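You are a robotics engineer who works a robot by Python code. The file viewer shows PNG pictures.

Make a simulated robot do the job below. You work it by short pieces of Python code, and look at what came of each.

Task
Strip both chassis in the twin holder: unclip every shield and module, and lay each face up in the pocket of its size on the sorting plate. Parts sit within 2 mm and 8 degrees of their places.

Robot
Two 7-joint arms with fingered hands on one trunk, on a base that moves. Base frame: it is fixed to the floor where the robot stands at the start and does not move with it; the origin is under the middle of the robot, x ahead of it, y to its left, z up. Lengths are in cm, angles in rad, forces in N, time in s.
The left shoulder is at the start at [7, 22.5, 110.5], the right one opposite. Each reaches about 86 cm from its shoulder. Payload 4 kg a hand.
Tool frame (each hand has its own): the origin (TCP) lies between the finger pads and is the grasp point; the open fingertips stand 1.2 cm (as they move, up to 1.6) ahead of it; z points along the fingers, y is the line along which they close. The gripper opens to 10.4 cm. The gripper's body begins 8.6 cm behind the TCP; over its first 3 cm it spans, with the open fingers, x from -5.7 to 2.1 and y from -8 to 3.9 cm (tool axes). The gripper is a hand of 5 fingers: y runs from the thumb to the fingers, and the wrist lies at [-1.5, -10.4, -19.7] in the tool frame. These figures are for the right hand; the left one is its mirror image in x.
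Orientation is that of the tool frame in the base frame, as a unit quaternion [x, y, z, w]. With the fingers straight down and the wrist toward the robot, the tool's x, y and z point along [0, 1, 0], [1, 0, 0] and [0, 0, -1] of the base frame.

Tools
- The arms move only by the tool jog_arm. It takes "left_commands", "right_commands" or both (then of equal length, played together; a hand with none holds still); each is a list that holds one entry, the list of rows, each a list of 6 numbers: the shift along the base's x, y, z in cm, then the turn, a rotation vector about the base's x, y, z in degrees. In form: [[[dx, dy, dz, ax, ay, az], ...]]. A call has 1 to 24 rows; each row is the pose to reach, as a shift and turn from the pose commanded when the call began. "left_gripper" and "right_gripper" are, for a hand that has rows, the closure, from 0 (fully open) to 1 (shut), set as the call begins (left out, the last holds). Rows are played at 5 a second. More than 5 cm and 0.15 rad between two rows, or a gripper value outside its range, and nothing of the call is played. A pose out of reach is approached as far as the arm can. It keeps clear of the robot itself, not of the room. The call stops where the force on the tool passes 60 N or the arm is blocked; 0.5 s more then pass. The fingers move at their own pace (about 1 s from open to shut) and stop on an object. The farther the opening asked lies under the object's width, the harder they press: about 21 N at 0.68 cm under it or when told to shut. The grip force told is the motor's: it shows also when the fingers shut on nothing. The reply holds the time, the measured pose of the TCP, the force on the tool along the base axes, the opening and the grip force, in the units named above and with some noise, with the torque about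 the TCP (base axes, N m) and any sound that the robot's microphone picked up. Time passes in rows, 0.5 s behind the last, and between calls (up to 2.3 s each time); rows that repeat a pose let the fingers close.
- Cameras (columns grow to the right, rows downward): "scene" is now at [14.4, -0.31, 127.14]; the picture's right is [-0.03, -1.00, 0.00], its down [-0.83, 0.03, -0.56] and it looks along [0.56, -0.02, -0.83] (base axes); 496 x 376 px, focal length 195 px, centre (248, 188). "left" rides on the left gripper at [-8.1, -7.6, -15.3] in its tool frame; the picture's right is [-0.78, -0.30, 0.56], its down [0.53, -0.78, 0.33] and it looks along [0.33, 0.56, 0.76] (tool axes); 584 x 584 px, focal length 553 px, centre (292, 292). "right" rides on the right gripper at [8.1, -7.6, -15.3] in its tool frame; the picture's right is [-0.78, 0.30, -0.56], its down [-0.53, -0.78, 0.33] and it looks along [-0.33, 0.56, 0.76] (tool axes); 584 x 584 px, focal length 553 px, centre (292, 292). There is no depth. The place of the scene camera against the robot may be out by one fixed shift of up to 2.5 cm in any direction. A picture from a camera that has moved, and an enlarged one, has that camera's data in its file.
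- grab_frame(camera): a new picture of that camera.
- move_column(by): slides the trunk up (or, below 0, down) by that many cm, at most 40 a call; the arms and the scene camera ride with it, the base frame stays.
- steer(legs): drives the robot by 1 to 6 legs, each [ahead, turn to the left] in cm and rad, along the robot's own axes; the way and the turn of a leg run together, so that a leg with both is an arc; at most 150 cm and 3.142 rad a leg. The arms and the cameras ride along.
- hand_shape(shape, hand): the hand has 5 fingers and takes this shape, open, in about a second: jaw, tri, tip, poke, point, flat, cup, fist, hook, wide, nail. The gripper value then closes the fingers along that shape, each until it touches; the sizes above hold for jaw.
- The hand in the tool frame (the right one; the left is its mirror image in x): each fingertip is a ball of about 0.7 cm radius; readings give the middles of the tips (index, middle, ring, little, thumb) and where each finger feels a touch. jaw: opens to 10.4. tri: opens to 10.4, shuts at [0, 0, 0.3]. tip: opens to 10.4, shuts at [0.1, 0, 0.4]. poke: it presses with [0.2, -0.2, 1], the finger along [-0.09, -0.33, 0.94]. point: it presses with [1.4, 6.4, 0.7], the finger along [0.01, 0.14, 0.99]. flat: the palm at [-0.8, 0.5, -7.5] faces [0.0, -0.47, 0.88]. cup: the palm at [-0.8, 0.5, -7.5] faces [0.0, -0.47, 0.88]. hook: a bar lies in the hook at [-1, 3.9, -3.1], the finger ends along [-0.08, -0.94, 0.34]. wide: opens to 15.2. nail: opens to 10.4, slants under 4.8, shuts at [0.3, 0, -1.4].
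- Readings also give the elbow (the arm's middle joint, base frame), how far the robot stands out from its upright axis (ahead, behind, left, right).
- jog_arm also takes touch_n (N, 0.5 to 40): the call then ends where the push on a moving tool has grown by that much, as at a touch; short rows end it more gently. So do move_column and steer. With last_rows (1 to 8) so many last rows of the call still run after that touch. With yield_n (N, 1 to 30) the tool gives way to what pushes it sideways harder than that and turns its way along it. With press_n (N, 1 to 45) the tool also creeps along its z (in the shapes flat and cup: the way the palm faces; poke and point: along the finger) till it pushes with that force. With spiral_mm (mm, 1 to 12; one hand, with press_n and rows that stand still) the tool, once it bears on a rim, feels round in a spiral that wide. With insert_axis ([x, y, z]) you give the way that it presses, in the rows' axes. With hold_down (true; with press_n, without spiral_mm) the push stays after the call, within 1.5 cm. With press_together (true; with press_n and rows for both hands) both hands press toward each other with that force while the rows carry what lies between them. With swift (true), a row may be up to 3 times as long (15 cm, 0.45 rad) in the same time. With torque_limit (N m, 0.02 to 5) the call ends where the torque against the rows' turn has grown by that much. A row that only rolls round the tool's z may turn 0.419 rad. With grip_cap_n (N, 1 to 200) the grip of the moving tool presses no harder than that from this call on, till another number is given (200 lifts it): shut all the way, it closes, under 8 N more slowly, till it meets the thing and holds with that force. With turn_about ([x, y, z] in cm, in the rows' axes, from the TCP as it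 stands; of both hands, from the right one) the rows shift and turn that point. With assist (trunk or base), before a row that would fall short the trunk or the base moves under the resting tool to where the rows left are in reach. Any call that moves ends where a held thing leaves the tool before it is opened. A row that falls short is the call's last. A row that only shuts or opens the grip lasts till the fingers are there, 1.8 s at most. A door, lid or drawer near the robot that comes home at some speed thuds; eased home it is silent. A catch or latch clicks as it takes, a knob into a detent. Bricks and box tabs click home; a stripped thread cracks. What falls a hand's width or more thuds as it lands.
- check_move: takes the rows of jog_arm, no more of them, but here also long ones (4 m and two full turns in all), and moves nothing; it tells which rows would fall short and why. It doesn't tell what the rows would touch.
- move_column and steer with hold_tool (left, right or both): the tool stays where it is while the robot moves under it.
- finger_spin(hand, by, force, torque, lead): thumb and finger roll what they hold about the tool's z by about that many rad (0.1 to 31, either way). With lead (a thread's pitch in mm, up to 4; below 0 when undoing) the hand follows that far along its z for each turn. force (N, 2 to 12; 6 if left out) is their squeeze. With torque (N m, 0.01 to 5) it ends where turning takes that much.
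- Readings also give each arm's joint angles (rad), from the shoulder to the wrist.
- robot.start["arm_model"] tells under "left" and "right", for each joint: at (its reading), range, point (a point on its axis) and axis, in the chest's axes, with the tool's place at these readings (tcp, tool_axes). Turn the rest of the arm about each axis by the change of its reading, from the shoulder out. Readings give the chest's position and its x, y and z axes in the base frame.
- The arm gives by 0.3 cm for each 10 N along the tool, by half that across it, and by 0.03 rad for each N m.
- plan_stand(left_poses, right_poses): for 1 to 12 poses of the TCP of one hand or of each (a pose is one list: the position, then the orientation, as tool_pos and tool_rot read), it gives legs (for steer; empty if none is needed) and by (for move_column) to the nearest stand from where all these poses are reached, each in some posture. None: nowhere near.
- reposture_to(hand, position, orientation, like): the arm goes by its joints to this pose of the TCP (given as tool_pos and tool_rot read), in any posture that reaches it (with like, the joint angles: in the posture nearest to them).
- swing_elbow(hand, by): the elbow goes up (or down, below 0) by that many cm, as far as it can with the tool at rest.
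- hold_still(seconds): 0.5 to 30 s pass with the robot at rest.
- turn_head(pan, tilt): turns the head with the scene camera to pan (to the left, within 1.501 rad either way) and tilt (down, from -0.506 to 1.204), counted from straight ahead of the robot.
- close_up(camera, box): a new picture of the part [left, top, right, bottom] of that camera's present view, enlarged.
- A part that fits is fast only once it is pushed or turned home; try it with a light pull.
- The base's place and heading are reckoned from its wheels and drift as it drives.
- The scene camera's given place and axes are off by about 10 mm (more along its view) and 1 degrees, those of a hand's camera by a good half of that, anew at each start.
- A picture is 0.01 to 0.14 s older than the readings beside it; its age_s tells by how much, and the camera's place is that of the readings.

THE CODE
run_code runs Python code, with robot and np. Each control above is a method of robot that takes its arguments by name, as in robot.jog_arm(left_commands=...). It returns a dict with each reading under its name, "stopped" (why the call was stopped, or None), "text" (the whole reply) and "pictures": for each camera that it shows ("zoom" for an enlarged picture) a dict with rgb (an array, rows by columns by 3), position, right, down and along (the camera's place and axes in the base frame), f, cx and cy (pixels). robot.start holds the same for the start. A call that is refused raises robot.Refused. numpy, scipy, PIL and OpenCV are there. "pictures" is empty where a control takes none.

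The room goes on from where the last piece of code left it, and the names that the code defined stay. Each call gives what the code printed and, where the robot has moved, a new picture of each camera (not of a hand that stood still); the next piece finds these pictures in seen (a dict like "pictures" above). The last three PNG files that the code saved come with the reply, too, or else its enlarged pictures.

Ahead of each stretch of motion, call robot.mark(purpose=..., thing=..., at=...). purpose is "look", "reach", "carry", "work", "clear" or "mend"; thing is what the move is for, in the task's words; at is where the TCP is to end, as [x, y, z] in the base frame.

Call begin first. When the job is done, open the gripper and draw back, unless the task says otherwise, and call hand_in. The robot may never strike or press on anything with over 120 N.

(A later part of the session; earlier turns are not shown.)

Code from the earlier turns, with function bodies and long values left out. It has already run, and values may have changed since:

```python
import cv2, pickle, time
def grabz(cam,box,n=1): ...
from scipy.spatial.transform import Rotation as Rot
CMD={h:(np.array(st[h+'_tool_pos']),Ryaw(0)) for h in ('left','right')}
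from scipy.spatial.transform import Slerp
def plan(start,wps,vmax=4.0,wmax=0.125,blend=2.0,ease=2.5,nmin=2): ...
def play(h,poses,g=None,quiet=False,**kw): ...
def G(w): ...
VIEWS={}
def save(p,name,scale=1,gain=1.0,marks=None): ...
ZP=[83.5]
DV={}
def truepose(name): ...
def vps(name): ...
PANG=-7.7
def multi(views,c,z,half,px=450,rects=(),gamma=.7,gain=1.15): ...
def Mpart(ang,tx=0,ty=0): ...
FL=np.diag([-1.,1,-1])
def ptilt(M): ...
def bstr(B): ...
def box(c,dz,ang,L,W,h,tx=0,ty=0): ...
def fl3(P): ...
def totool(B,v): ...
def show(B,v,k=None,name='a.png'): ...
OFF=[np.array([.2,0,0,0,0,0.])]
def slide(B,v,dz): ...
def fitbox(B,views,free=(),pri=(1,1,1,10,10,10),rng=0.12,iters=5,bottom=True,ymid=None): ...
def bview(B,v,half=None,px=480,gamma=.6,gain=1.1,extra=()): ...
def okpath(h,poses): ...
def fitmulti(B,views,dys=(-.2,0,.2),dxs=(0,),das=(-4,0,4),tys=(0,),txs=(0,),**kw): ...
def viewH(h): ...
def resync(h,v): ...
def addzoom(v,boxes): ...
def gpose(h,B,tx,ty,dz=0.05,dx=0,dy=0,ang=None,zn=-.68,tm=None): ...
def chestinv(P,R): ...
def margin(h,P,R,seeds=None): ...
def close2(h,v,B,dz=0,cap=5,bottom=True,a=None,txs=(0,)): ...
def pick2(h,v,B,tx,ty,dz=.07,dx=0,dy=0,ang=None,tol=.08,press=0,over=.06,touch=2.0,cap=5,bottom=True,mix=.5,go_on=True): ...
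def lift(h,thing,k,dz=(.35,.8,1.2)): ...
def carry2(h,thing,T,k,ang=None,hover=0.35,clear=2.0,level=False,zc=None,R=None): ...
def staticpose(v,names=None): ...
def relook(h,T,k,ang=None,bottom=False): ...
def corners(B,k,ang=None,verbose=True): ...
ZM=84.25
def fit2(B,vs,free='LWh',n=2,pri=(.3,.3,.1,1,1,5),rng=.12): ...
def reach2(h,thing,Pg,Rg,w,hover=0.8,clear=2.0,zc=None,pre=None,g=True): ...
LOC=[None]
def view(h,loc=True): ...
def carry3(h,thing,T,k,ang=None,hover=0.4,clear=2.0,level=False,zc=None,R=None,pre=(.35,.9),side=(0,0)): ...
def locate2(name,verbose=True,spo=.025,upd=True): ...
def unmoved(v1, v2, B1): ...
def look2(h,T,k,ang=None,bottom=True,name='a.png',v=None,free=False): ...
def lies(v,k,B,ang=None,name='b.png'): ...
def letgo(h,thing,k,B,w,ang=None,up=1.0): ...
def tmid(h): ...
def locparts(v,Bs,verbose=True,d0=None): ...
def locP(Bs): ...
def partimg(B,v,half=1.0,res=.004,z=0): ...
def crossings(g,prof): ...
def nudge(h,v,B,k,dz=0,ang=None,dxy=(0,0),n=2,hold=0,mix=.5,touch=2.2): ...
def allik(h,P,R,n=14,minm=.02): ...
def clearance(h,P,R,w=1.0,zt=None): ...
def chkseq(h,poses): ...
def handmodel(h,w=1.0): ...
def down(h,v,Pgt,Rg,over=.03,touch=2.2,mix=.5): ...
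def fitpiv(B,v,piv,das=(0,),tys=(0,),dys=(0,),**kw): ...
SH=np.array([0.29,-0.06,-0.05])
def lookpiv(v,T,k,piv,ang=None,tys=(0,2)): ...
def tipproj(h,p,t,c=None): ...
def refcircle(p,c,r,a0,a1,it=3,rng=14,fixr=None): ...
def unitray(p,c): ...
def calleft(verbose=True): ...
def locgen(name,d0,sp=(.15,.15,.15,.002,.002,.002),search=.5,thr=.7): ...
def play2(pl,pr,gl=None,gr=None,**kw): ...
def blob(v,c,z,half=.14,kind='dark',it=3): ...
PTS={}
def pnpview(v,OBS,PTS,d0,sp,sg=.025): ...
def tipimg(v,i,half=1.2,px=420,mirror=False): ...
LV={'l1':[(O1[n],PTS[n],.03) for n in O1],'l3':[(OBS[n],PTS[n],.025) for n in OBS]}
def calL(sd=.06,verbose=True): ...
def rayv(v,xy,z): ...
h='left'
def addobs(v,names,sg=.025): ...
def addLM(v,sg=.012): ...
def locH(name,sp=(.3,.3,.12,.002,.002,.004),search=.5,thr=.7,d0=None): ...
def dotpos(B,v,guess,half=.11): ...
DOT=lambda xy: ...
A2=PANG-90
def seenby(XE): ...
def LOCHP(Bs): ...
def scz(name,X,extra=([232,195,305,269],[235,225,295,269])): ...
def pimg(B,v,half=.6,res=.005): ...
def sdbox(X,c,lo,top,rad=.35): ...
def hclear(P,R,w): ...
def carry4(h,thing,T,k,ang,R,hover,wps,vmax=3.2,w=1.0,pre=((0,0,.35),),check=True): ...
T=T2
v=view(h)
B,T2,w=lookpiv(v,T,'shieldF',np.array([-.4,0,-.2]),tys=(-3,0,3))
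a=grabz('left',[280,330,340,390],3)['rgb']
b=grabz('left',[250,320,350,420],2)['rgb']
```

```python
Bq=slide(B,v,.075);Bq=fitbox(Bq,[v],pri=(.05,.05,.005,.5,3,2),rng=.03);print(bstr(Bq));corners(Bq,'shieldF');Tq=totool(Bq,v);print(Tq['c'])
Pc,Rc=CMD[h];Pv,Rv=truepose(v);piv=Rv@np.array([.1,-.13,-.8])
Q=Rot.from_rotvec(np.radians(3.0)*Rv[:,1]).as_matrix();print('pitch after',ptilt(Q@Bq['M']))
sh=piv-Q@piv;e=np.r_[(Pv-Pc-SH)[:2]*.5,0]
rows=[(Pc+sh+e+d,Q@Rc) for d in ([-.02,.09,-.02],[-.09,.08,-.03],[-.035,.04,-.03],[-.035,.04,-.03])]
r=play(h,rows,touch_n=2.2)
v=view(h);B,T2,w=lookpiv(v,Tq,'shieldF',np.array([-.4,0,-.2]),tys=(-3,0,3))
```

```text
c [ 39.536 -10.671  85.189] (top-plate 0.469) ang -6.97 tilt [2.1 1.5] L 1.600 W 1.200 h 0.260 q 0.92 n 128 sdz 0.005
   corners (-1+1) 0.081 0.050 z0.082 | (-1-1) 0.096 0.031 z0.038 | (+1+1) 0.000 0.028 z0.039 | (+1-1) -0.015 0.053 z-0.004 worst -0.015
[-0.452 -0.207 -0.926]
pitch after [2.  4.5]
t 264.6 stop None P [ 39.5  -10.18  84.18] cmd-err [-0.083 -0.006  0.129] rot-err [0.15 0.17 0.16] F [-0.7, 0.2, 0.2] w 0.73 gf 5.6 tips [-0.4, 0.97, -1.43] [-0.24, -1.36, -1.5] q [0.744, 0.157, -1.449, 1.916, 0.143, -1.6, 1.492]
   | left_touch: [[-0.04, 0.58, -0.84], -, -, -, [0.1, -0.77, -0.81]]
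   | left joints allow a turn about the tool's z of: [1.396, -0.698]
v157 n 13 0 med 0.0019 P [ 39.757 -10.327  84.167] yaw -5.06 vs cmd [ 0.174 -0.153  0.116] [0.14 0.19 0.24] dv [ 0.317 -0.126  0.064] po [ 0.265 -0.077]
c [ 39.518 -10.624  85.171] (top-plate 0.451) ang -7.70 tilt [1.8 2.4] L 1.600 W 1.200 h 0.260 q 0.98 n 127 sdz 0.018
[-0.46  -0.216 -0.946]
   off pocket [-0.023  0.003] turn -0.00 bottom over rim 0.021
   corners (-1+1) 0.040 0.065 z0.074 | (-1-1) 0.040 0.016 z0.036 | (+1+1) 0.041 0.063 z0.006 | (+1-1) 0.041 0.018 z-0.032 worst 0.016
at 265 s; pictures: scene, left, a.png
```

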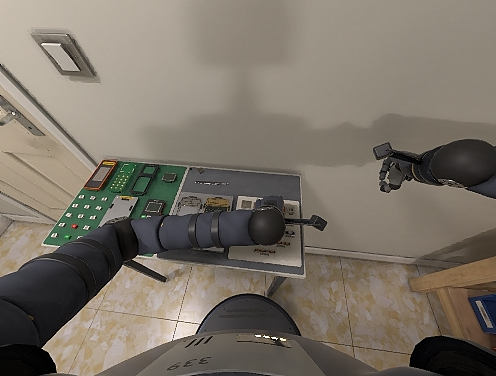

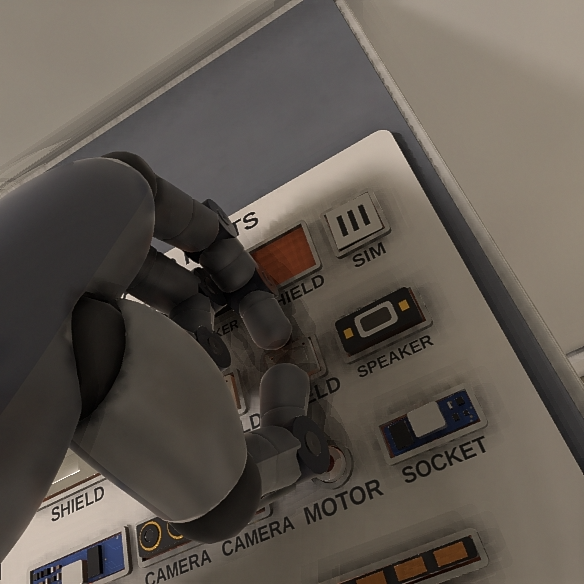

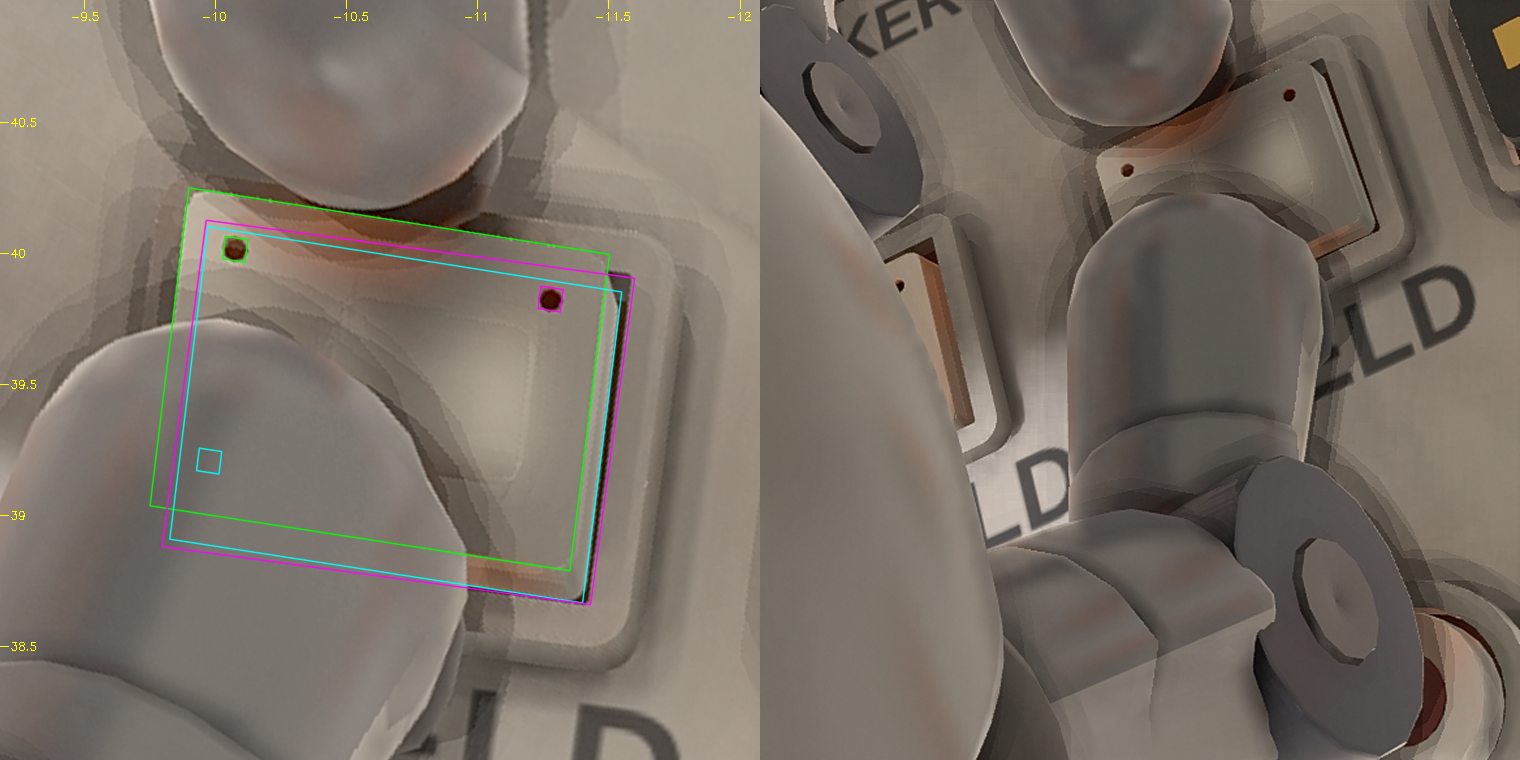

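```python
a=grabz('left',[280,330,340,390],3)['rgb'];b=grabz('left',[250,320,350,420],2)['rgb']
save(np.hstack([cv2.resize(a,(900,900),interpolation=cv2.INTER_CUBIC),cv2.resize(b,(900,900),interpolation=cv2.INTER_CUBIC)]),'a.png',gain=1.7)
for vv in ('v153','v154','v155','v156','v157'):
    p=VIEWS[vv]['ps'][1];o=[]
    for c in ((1292-760,96),(1127-760,168)):
        u,w_=int(c[0]*584/760),int(c[1]*584/760);g=-p['rgb'][w_-12:w_+13,u-12:u+13].astype(float)[...,1:].mean(2);ww=(g>g.max()-.45*(g.max()-np.median(g)))*1.;ii,jj=np.indices(ww.shape)
        o+=[round(u-12+(jj*ww).sum()/ww.sum(),1),round(w_-12+(ii*ww).sum()/ww.sum(),1)]
    print(vv,o)
```

```text
v153 [np.float64(408.5), np.float64(71.9), np.float64(280.7), np.float64(124.1)]
v154 [np.float64(409.9), np.float64(75.4), np.float64(282.6), np.float64(128.7)]
v155 [np.float64(409.8), np.float64(75.5), np.float64(282.6), np.float64(129.1)]
v156 [np.float64(405.8), np.float64(73.9), np.float64(281.6), np.float64(131.0)]
v157 [np.float64(406.2), np.float64(72.9), np.float64(282.0), np.float64(130.6)]
at 265 s; pictures: a.png
```

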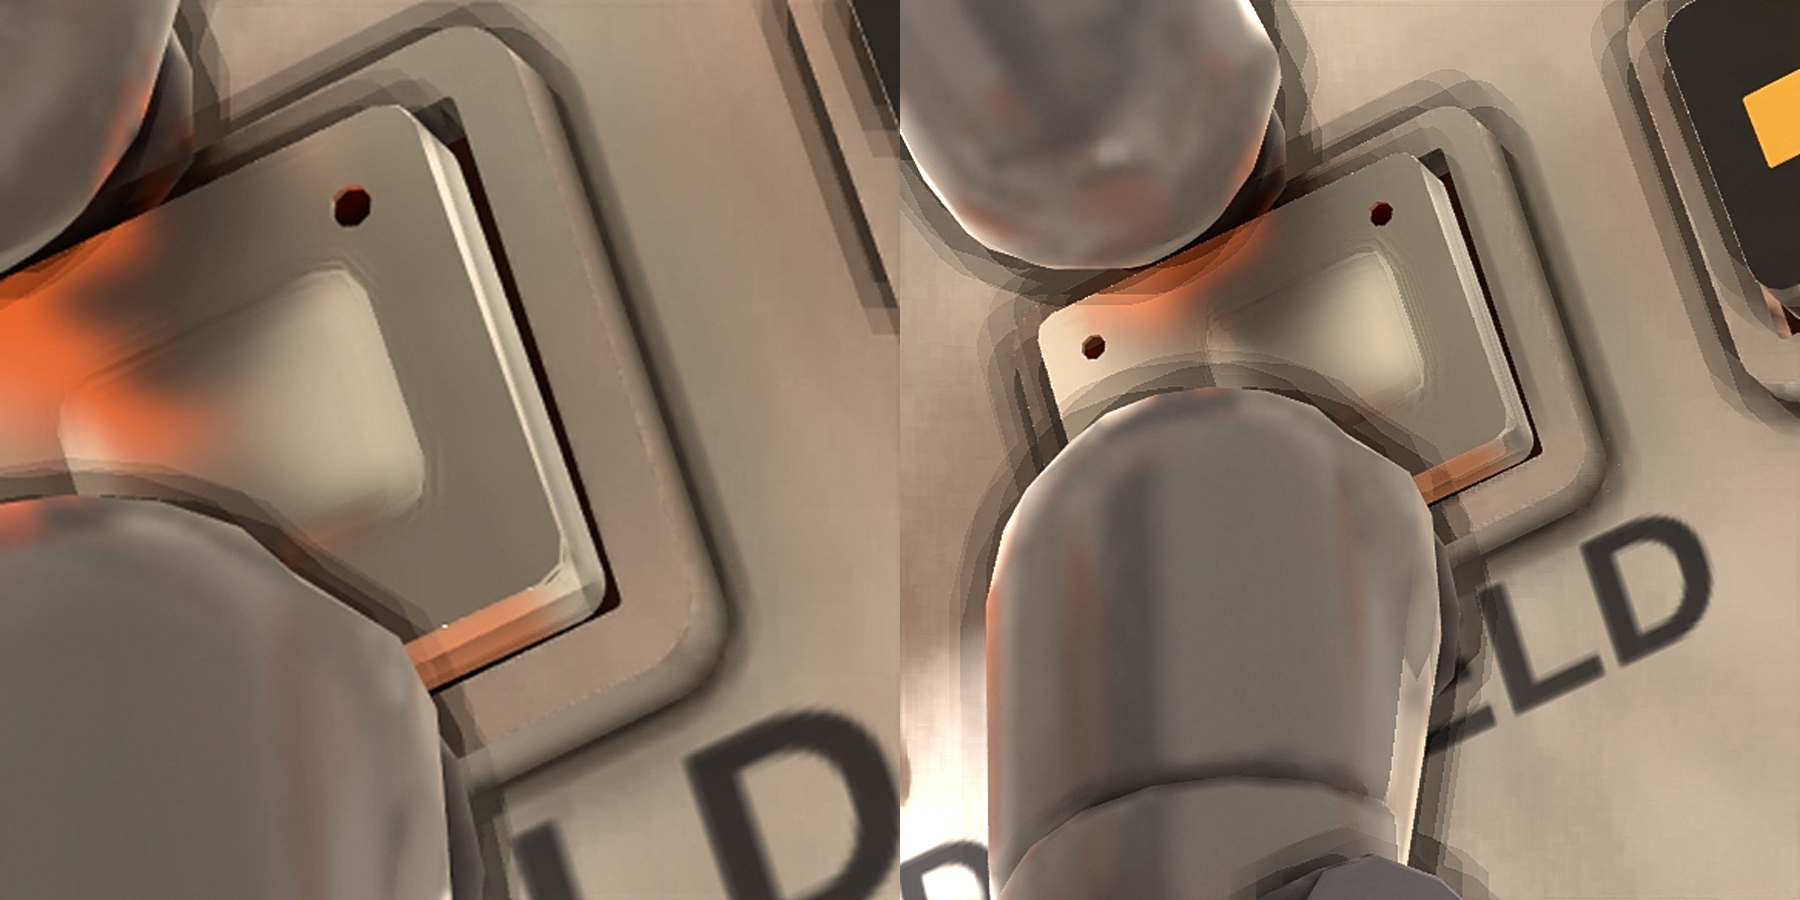

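```python
def letgo2(h,thing,k,B,w,ang=None,up=1.0):
    P,R=CMD[h];robot.mark(purpose='clear',thing=thing,at=fl3(P+[0,0,up]))
    play(h,[(P,R)],g=G(w),quiet=True)
    v=view(h);f=lies(v,k,B,ang);return v,f
v,f=letgo2(h,'small oblong shield','shieldF',B,1.3)
```

```text
v158 n 13 0 med 0.0013 P [ 39.769 -10.339  84.161] yaw -5.06 vs cmd [ 0.186 -0.165  0.11 ] [0.1  0.18 0.24] dv [ 0.325 -0.128  0.07 ] po [ 0.265 -0.077]
   0.94 n 109 c [ 39.585 -10.608  84.98 ] (top-plate 0.260) ang -6.60 tilt [-0.2  0.1] L 1.600 W 1.
   0.98 n 109 c [ 39.553 -10.625  85.056] (top-plate 0.336) ang -6.77 tilt [-2.8 -0.1] L 1.600 W 1.
   0.97 n 109 c [ 39.516 -10.632  85.051] (top-plate 0.331) ang -7.03 tilt [ 5.2 -0.8] L 1.600 W 1.
   0.95 n 109 c [ 39.517 -10.63   85.074] (top-plate 0.354) ang -7.75 tilt [ 2.2 -1.7] L 1.600 W 1.
   0.85 n 109 c [ 39.545 -10.63   85.053] (top-plate 0.333) ang -6.25 tilt [-0.7  0.8] L 1.600 W 1.
lies: c [ 39.553 -10.625  85.056] (top-plate 0.336) ang -6.77 tilt [-2.8 -0.1] L 1.600 W 1.200 h 0.260 q 0.98 n 109 sdz 0.019
   corners (-1+1) 0.038 0.064 z-0.124 | (-1-1) 0.057 0.017 z-0.066 | (+1+1) 0.042 0.038 z-0.121 | (+1-1) 0.023 0.044 z-0.063 worst 0.017
at 266 s; pictures: scene, left, b.png
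```

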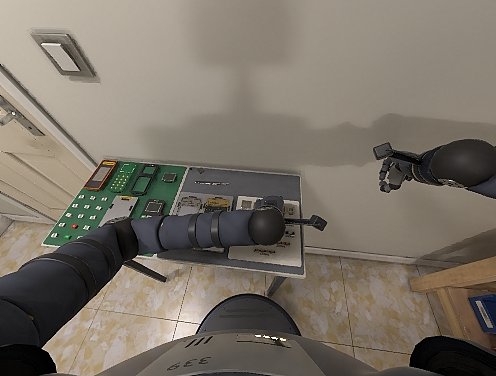

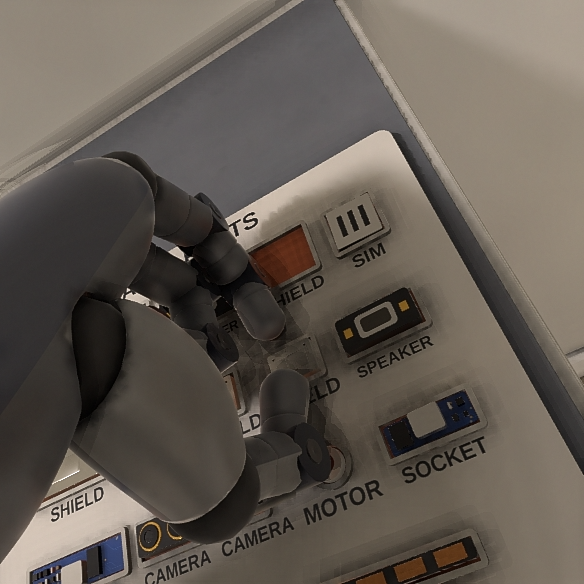

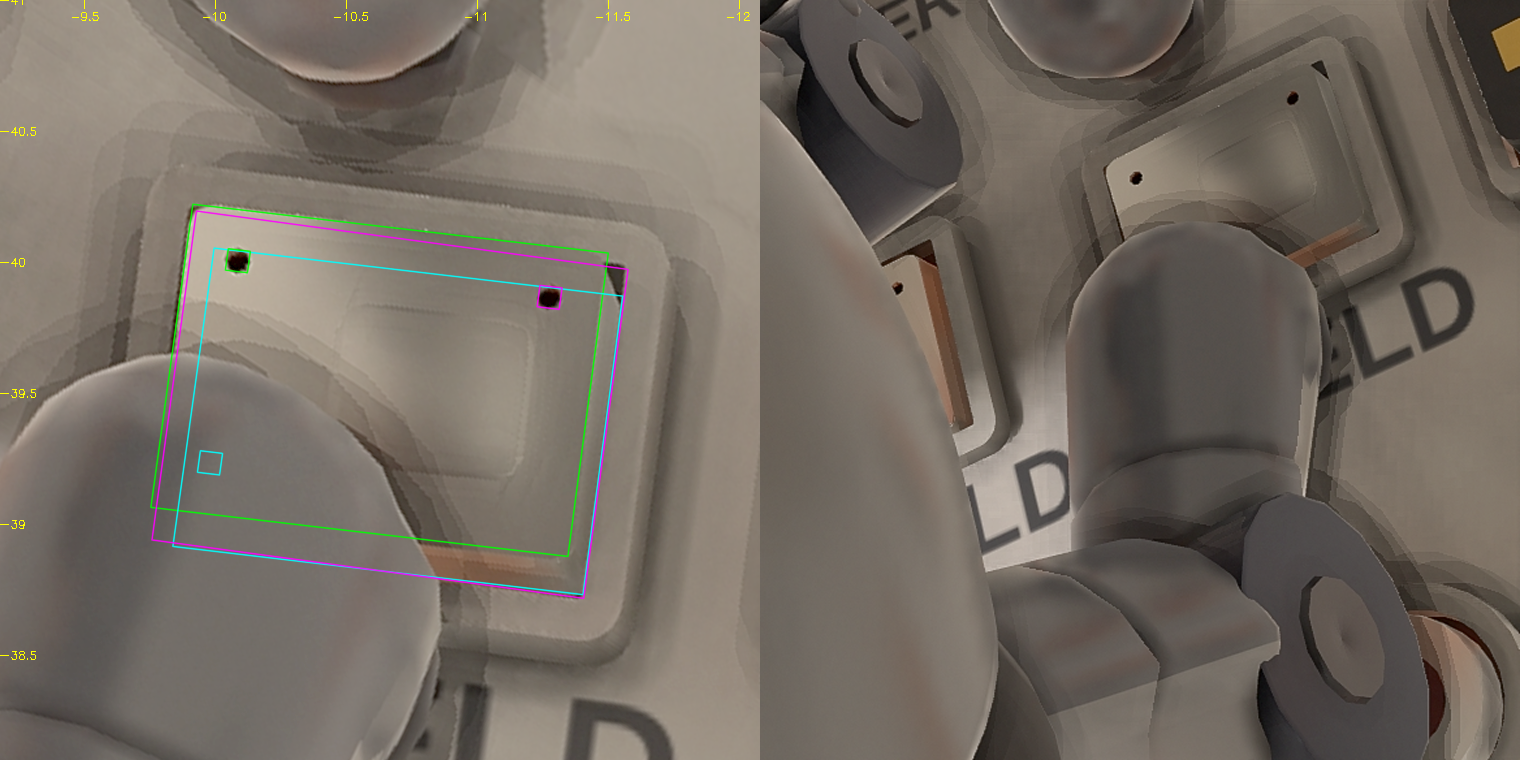

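```python
addzoom(v,[[255,325,335,405]]);a=grabz('left',[280,330,340,390],3)['rgb']
Bf=box((39.585,-10.608),.26,-7,1.6,1.2,.26);g,I=partimg(Bf,v,1.1,.0025)
I2=(255*np.clip(I/255.*1.8,0,1)).astype(np.uint8).copy()
for y in (-.6,.6,.4):cv2.line(I2,(0,int((1.1-y)/.0025)),(60,int((1.1-y)/.0025)),(0,255,0),1);cv2.line(I2,(820,int((1.1-y)/.0025)),(880,int((1.1-y)/.0025)),(0,255,0),1)
save(np.hstack([I2,(np.clip(cv2.resize(a,(I.shape[0],)*2,interpolation=cv2.INTER_CUBIC)*1.7,0,255)).astype(np.uint8)]),'a.png')
print(vps(v)[0]['position'])
```

```text
[ 30.813 -14.895 100.542]
at 266 s; pictures: a.png
```

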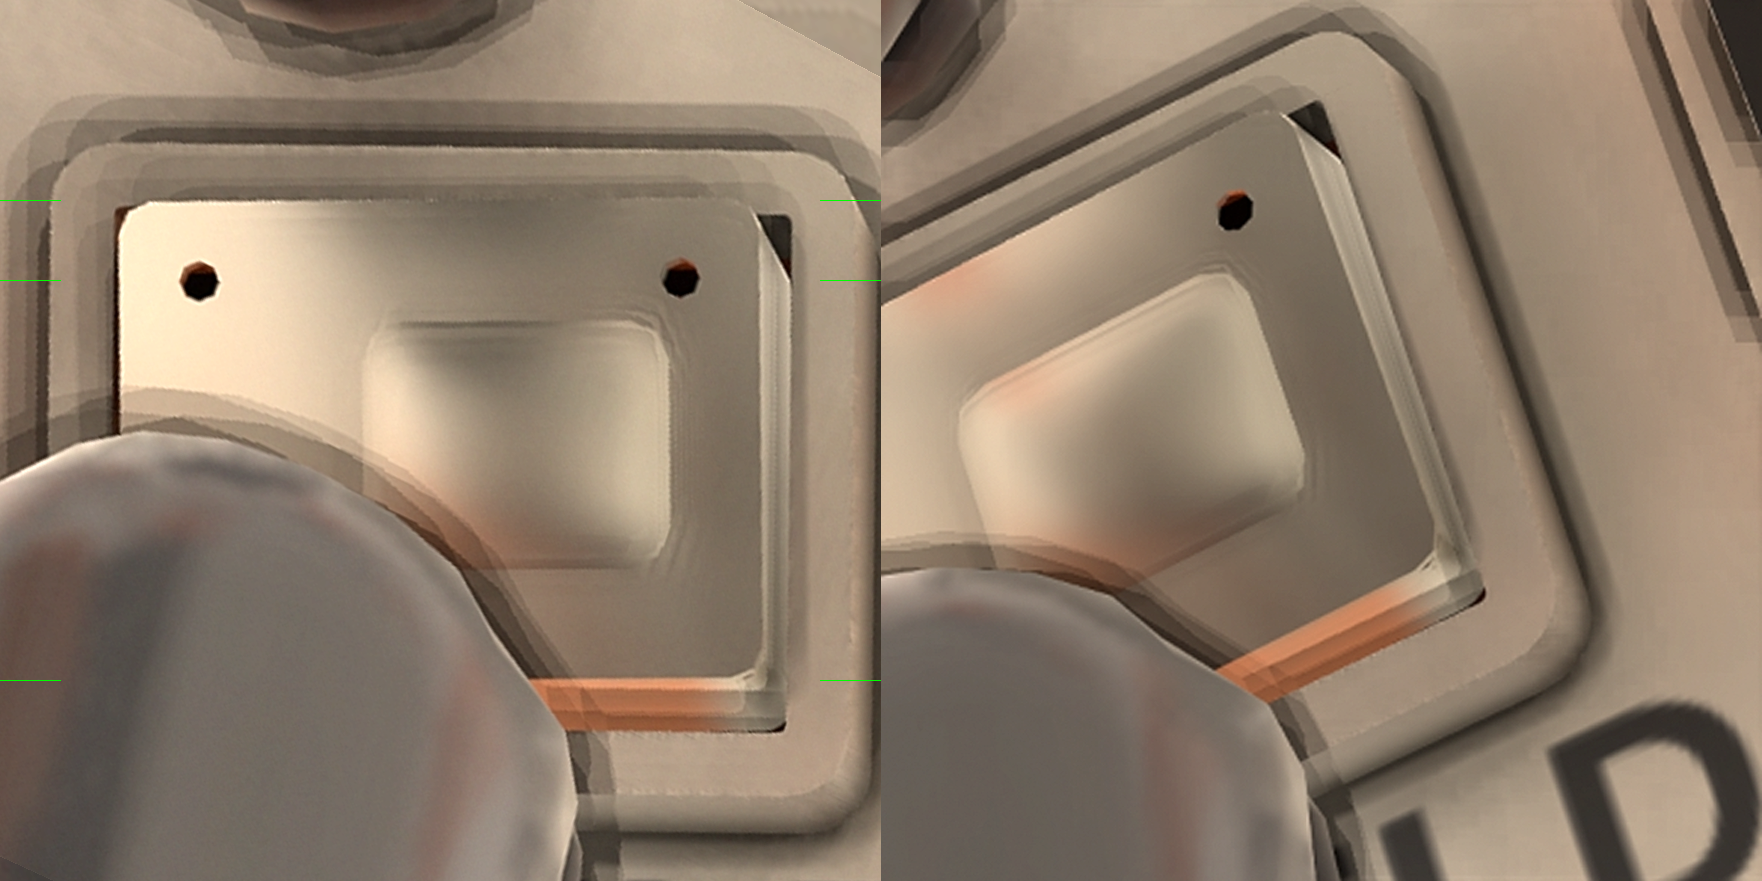

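```python
for k in ('v127','v128'):LV[k]=[o for o in LV[k] if np.linalg.norm(o[1]-PTS['c3'])>.01]
for k in ('v137','v143','v147','v150','v154','v158','v151','v144'):addLM(k)
calL()
XC=np.array([60.85,18.95,ZM+.35]);print(seenby(XC)[:10])
vs=['l3','v127','v128','sc3','sc5','l1']
save(np.vstack([multi(vs[:3],XC[:2],XC[2],.9,600,gamma=.5),multi(vs[3:6],XC[:2],XC[2],.9,600,gamma=.5)]),'a.png')
```

```text
cal [-0.118  0.94  -0.456] [0.321 0.127 0.144] bias [ 0.092 -0.049  0.037] sd [0.021 0.021 0.032 0.001 0.001 0.001 0.021 0.02  0.031] tip res [ 0.4  1.4  0.4  0.5 -0.7  0.4  1.2 -0.   0.2 -0.9  0.9  0.2]
  l1 [ 0.031 -0.002  0.003] [-0.002 -0.034 -0.009]
  l3 [ 0.11   0.056 -0.055] [ 0.008  0.007 -0.135]
  v127 [ 0.006 -0.063 -0.056] [-0.039  0.029 -0.108]
  v128 [ 0.037 -0.041 -0.074] [-0.023  0.033 -0.185]
  v129 [-0.05   0.072 -0.001] [ 0.043 -0.011 -0.008]
  v133 [0.045 0.173 0.034] [ 0.026 -0.033  0.056]
  v130 [-0.002  0.004  0.024] [ 0.016 -0.013  0.047]
  v131 [-0.075 -0.032 -0.012] [ 0.001  0.017 -0.021]
  v134 [0.072 0.098 0.051] [-0.009 -0.001 -0.013]
  v135 [ 0.06  -0.053  0.083] [-0.056  0.014  0.07 ]
  v136 [ 0.06  -0.051  0.08 ] [-0.053  0.012  0.064]
  v137 [-0.112  0.087 -0.001] [ 0.028 -0.002 -0.091]
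  v143 [-0.041  0.004 -0.034] [-0.009  0.06   0.049]
  v147 [-0.029 -0.17   0.019] [0.002 0.004 0.007]
  v150 [ 0.006  0.001 -0.021] [0.043 0.001 0.071]
  v154 [-0.031  0.061  0.018] [ 0.025 -0.002 -0.008]
  v158 [-0.07  -0.003  0.022] [0.009 0.022 0.106]
  v151 [ 0.079 -0.063  0.012] [-0.041 -0.029  0.022]
  v144 [-0.041 -0.08  -0.058] [-0.005  0.027  0.009]
[(83, 'l3', [50.0, 10.0, 101.0]), (71, 'l1', [47.0, 16.0, 131.0]), (65, 'v128', [50.0, 11.0, 99.0]), (65, 'v127', [50.0, 11.0, 99.0]), (25, 'sc5', [15.0, -2.0, 139.0]), (25, 'lA', [46.0, 16.0, 131.0]), (24, 'v153', [47.0, 29.0, 101.0]), (24, 'v152', [47.0, 29.0, 101.0]), (23, 'v151', [48.0, 29.0, 102.0]), (21, 'sc3', [15.0, -2.0, 139.0])]
at 266 s; pictures: a.png
```

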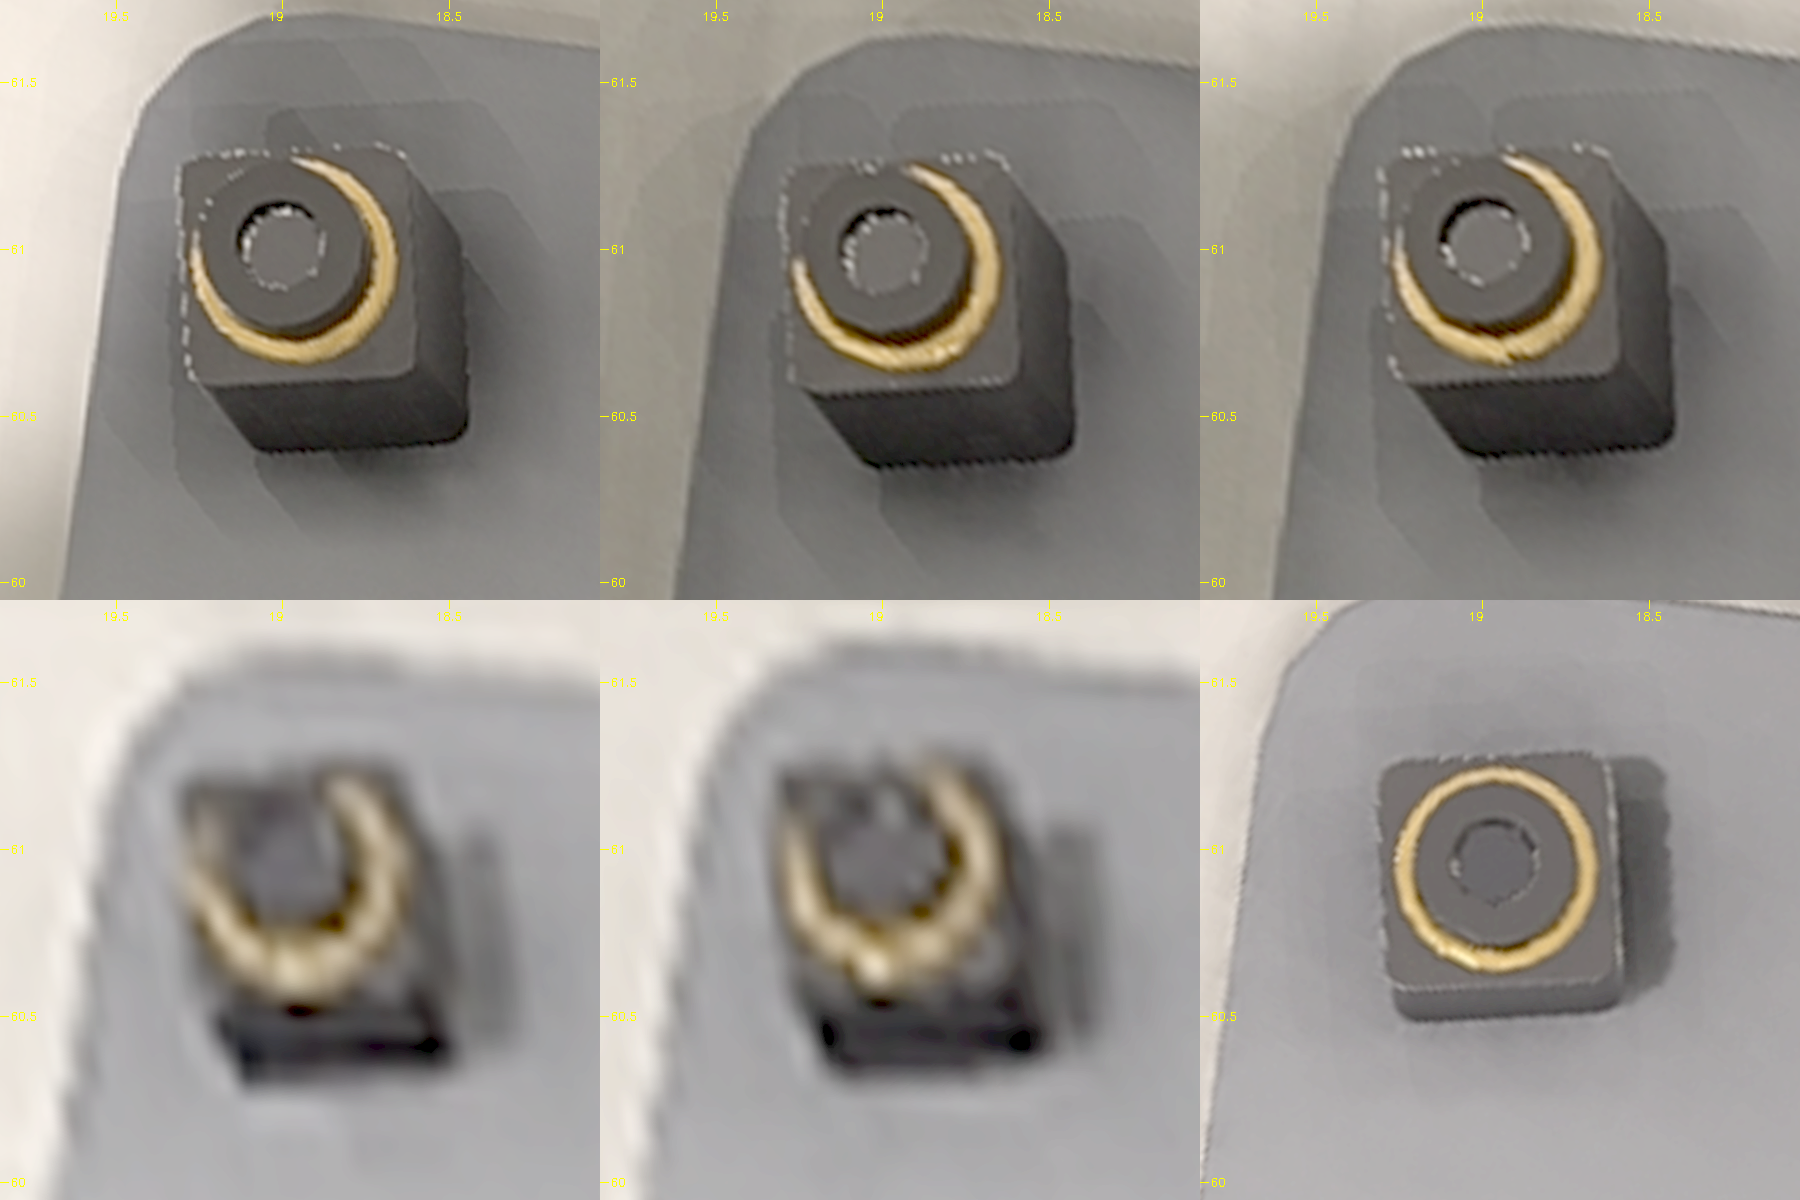

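```python
BC=box((60.94,18.95),ZM+.33-ZP[0],93.5,.7,.7,.33)
f=fitbox(BC,['l3','v127','v128','l1'],pri=(.1,.1,.02,.5,.5,3),rng=.04,free='h');print(bstr(f))
for psi in (70,76,82):
    for lam in (24,27,30):
        Pg,Rg=gpose(h,BC,0,-lam,dz=.15,zn=-.7,tm=[0.08,-0.1],ang=psi);print(psi,lam,clearance(h,Pg,Rg,1.0),margin(h,Pg-SH,Rg))
for a in (PANG,A2):
    print(a,margin(h,np.array([33.5,-3.4,84.3]),Mpart(a,0,-25)@FL))
```

```text
c [60.939 18.955 84.593] (top-plate -0.127) ang 92.66 tilt [-0.6  0.4] L 0.700 W 0.700 h 0.312 q 0.72 n 240 sdz 0.007
70 24 (np.float64(0.46), 19, np.float64(0.9), 5) (np.float64(0.37), array([ 0.53,  0.3 , -0.7 ,  1.58, -0.17, -1.64,  1.93]))
70 27 (np.float64(1.1), 0, np.float64(0.68), 5) (np.float64(0.44), array([ 0.44,  0.22, -0.56,  1.61, -0.31, -1.57,  1.85]))
70 30 (np.float64(1.14), 0, np.float64(0.4), 6) (np.float64(0.45), array([ 0.48,  0.32, -0.69,  1.63, -0.23, -1.55,  2.  ]))
76 24 (np.float64(-0.4), 19, np.float64(0.9), 5) (np.float64(0.33), array([ 0.5 ,  0.2 , -0.6 ,  1.54, -0.31, -1.68,  1.92]))
76 27 (np.float64(0.51), 19, np.float64(0.68), 5) (np.float64(0.37), array([ 0.47,  0.2 , -0.59,  1.57, -0.33, -1.64,  1.95]))
76 30 (np.float64(1.27), 0, np.float64(0.4), 6) (np.float64(0.4), array([ 0.45,  0.23, -0.61,  1.59, -0.34, -1.61,  2.  ]))
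82 24 (np.float64(-1.26), 19, np.float64(0.9), 5) (np.float64(0.3), array([ 0.48,  0.1 , -0.51,  1.49, -0.44, -1.71,  1.92]))
82 27 (np.float64(-0.34), 19, np.float64(0.68), 5) (np.float64(0.33), array([ 0.46,  0.11, -0.52,  1.52, -0.44, -1.68,  1.97]))
82 30 (np.float64(0.58), 19, np.float64(0.4), 6) (np.float64(0.36), array([ 0.44,  0.13, -0.53,  1.54, -0.46, -1.64,  2.01]))
-7.7 (np.float64(0.25), array([ 0.51,  0.56, -1.37,  2.27,  0.03, -1.27,  1.55]))
-97.7 (np.float64(0.83), array([ 1.02,  0.43, -1.51,  1.67,  1.76, -1.07, -0.53]))
at 266 s; pictures: none, as the robot has not moved
```

```python
BC=box((60.94,18.955),ZM+.33-ZP[0],93,.7,.7,.32)
SH[:]=[.3,-.2,.06]
Pg,Rg=gpose(h,BC,0,-27,dz=.14,zn=-.7,tm=[0.08,-0.1],ang=74);Hh=Pg-SH+[-.3,0,1.0]
P0,R0_=CMD[h];pre=[(P0+[0,0,.3],R0_),(P0+[0,0,1.0],R0_)];Rm=Slerp([0,1],Rot.from_matrix([R0_,Rg]))
poses=pre+plan(pre[-1],[(np.r_[P0[:2]+[.6,1.5],ZP[0]+2.4],Rm(.05).as_matrix()),(np.r_[Hh[:2]+[-2.6,-2],ZP[0]+2.3],Rg),(Hh,Rg)],vmax=3.5,blend=3,ease=2.2);poses+=[poses[-1]]
dense=[(a[0]*(1-f)+b[0]*f,b[1]) for a,b in zip([CMD[h]]+poses,poses) for f in (.5,1)]
ok,t=okpath(h,poses);cw=[clearance(h,P+SH,R,1.3) for P,R in dense];hc=[hclear(P+SH,R,1.3)[0] for P,R in dense]
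print(len(poses),ok,t,'\nwall',[float(c[0]) for c in cw],'\nmat',[float(c[2]) for c in cw],'\nholder',hc)
if ok and min(c[0] for c in cw)>.6 and min(hc)>.8:
    robot.mark(purpose='reach',thing='small camera module',at=fl3(Pg-SH))
    r=play(h,poses,g=G(.97))
    LOC[0]=lambda n:DV.__setitem__(n,OFF[0].copy())
    v=view(h);P,R=truepose(v);print(P,P-CMD[h][0]);show(BC,v)
```

```text
18 True every row is in reach 
wall [13.85, 13.85, 13.85, 13.85, 13.83, 13.77, 13.62, 13.32, 12.99, 12.37, 12.07, 11.43, 11.18, 10.54, 10.35, 9.71, 9.56, 8.92, 8.8, 8.16, 8.07, 7.43, 7.36, 6.72, 6.46, 5.82, 5.4, 4.75, 3.75, 2.91, 2.2, 1.54, 1.32, 1.09, 1.09, 1.09] 
mat [2.05, 2.2, 2.55, 2.9, 3.21, 3.51, 4.12, 4.72, 4.83, 4.95, 4.92, 4.91, 4.87, 4.86, 4.8, 4.8, 4.73, 4.72, 4.64, 4.64, 4.55, 4.54, 4.43, 4.42, 4.27, 4.26, 4.1, 4.09, 3.66, 3.35, 2.73, 2.12, 1.9, 1.68, 1.68, 1.68] 
holder [8.29, 8.34, 8.46, 8.6, 8.44, 8.34, 7.71, 7.34, 6.23, 5.45, 4.58, 4.08, 3.55, 3.31, 2.95, 2.83, 2.48, 2.01, 1.95, 1.95, 2.2, 2.52, 2.82, 2.98, 2.83, 3.11, 3.04, 3.36, 3.13, 3.49, 3.72, 4.22, 4.32, 4.44, 4.44, 4.44]
t 269.5 stop None P [60.64 19.11 84.83] cmd-err [-0.102 -0.034  0.077] rot-err [ 0.02 -0.21  0.06] F [-1.0, 0.4, 0.0] w 0.91 gf 0.2 tips [-0.31, 1.18, -1.28] [-0.29, -1.28, -1.44] q [0.656, 0.421, -0.929, 1.623, -0.026, -1.702, 2.203]
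   | left joints allow a turn about the tool's z of: [6.283, -1.222]
[61.107 18.907 84.8  ] [ 0.365 -0.237  0.047]
at 270 s; pictures: scene, left, a.png
```

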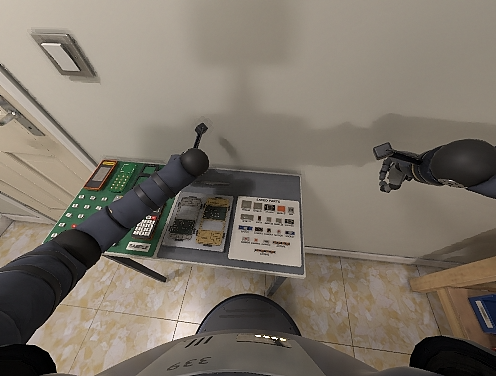

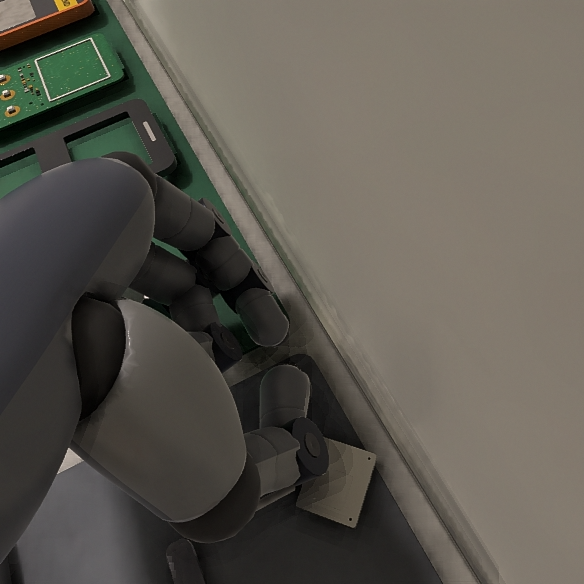

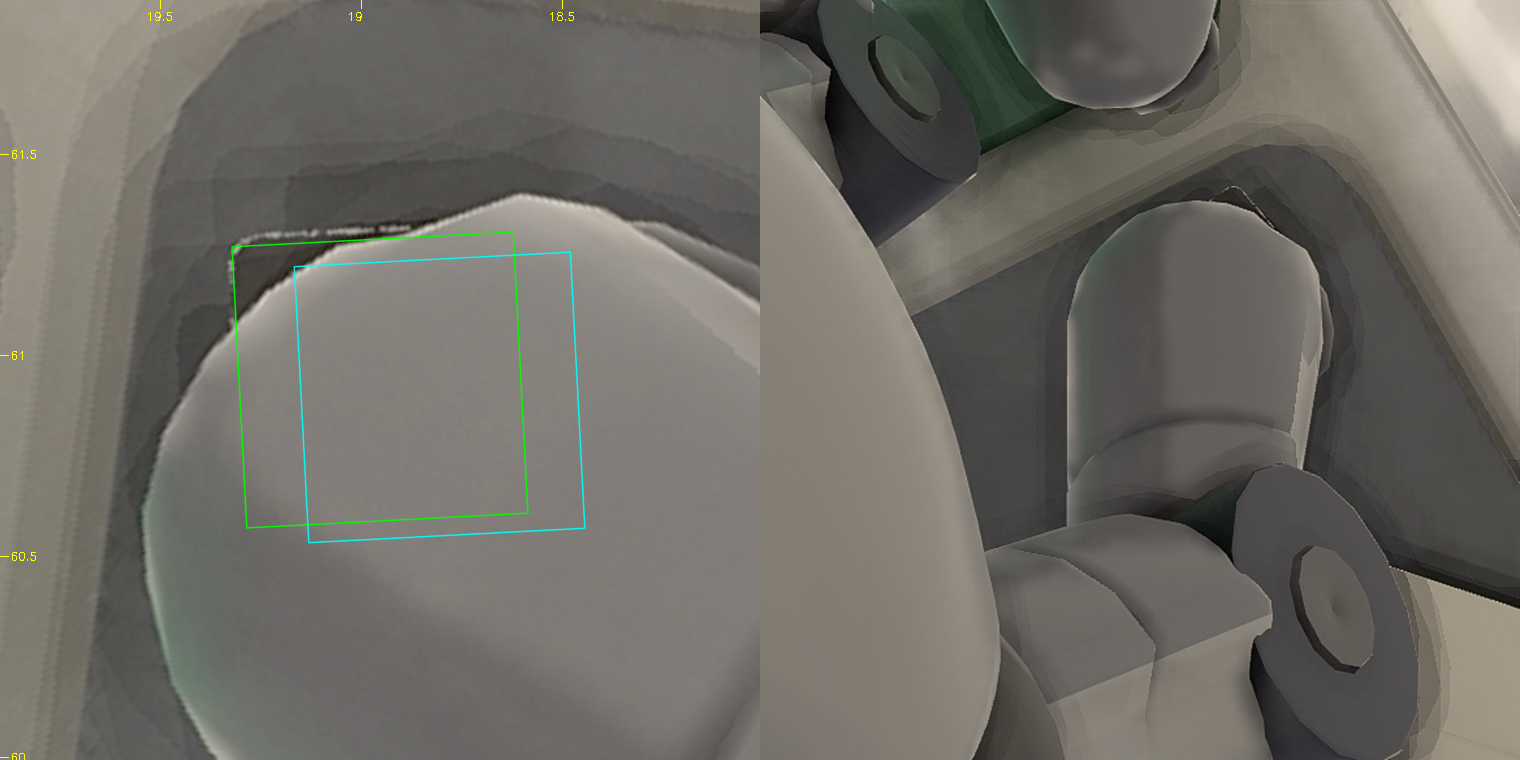

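```python
BSC=box((60.15,15.12),84.505-ZP[0],-54,2.3,1.9,.26)
BSC=fitmulti(BSC,['l3','sc3','sc4','sc5'],dys=(0,),das=(-2,0,2),pri=(.1,.1,.02,.5,.5,3),rng=.06);print(bstr(BSC))
print([np.round(BSC['M'].T@(PTS[n]-BSC['c']),3) for n in ('c1','c2','c3')])
BSC['feat']=DOT([(-.95,-.75),(-.95,.75),(.95,.75)] );BSC['featvec']=(-.58,-.58,-.58)
loc=[np.round(BSC['M'].T@(PTS[n]-BSC['c']),3) for n in ('c1','c2','c3')];BSC['feat']=DOT([(np.sign(a[0])*.95,np.sign(a[1])*.75) for a in loc])
BSC=fitbox(BSC,['l3','sc3','sc4','sc5'],pri=(.1,.1,.02,.5,.5,3),rng=.04);print(bstr(BSC))
addzoom(v,[[280,425,400,545]]);locparts(v,[BSC]);save(np.hstack([bview(BSC,v,px=700),bview(BC,v,px=700)]),'a.png')
```

```text
c [60.155 15.143 84.493] (top-plate -0.227) ang -54.86 tilt [-0.1  0.4] L 2.300 W 1.900 h 0.260 q 0.99 n 517 sdz 0.012
[array([-0.935, -0.765, -0.001]), array([-0.94 ,  0.734,  0.002]), array([0.965, 0.749, 0.015])]
c [60.156 15.145 84.489] (top-plate -0.231) ang -54.68 tilt [-0.2  0.4] L 2.300 W 1.900 h 0.260 q 0.99 n 795 sdz 0.011
v159 P [61.116 18.903 84.806] vs cmd [ 0.375 -0.241  0.053] dv [ 0.366 -0.13   0.043] [(1.0, array([-0.,  0.,  0.]))]
at 270 s; pictures: a.png
```

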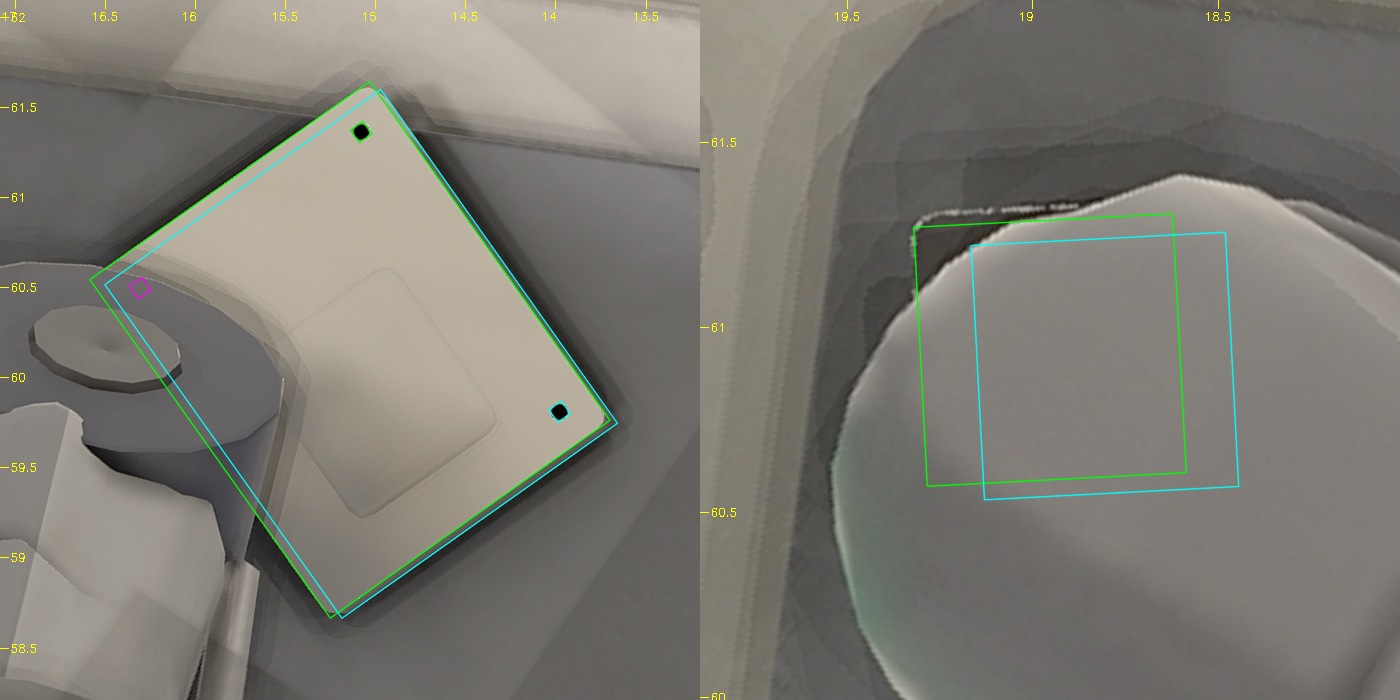

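```python
BC['c'][0]=60.96;SH[:]=[.33,-.21,.06]
Pg,Rg=gpose(h,BC,0,-27,dz=.14,zn=-.7,tm=[0.08,-0.08],ang=74)
def LOCS(n):
    addzoom(n,[[280,425,400,545]]);locparts(n,[BSC])
LOC[0]=LOCS
v,r=down(h,v,Pg,Rg,over=0,mix=.5)
P,R=truepose(v);print(clearance(h,P,R,1.0));print(totool(BC,v)['c'],totool(dict(BC,c=BC['c']-[0,0,.18]),v)['c']);show(BC,v)
```

```text
t 270.8 stop None P [60.94 19.09 83.81] cmd-err [-0.064 -0.06   0.054] rot-err [ 0.02 -0.21  0.06] F [-0.1, 0.6, 0.2] w 0.91 gf 0.0 tips [-0.31, 1.18, -1.28] [-0.29, -1.28, -1.44] q [0.649, 0.414, -0.932, 1.597, -0.037, -1.676, 2.21]
   | left joints allow a turn about the tool's z of: [6.283, -1.396]
v160 P [61.356 18.907 83.883] vs cmd [ 0.352 -0.243  0.128] dv [ 0.412 -0.068 -0.058] [(1.0, array([-0., -0.,  0.]))]
vs goal [-0.    -0.018  0.071]
(np.float64(0.85), 19, np.float64(0.74), 5)
[ 0.031 -0.063 -0.8  ] [ 0.114 -0.063 -0.639]
at 271 s; pictures: scene, left, a.png
```

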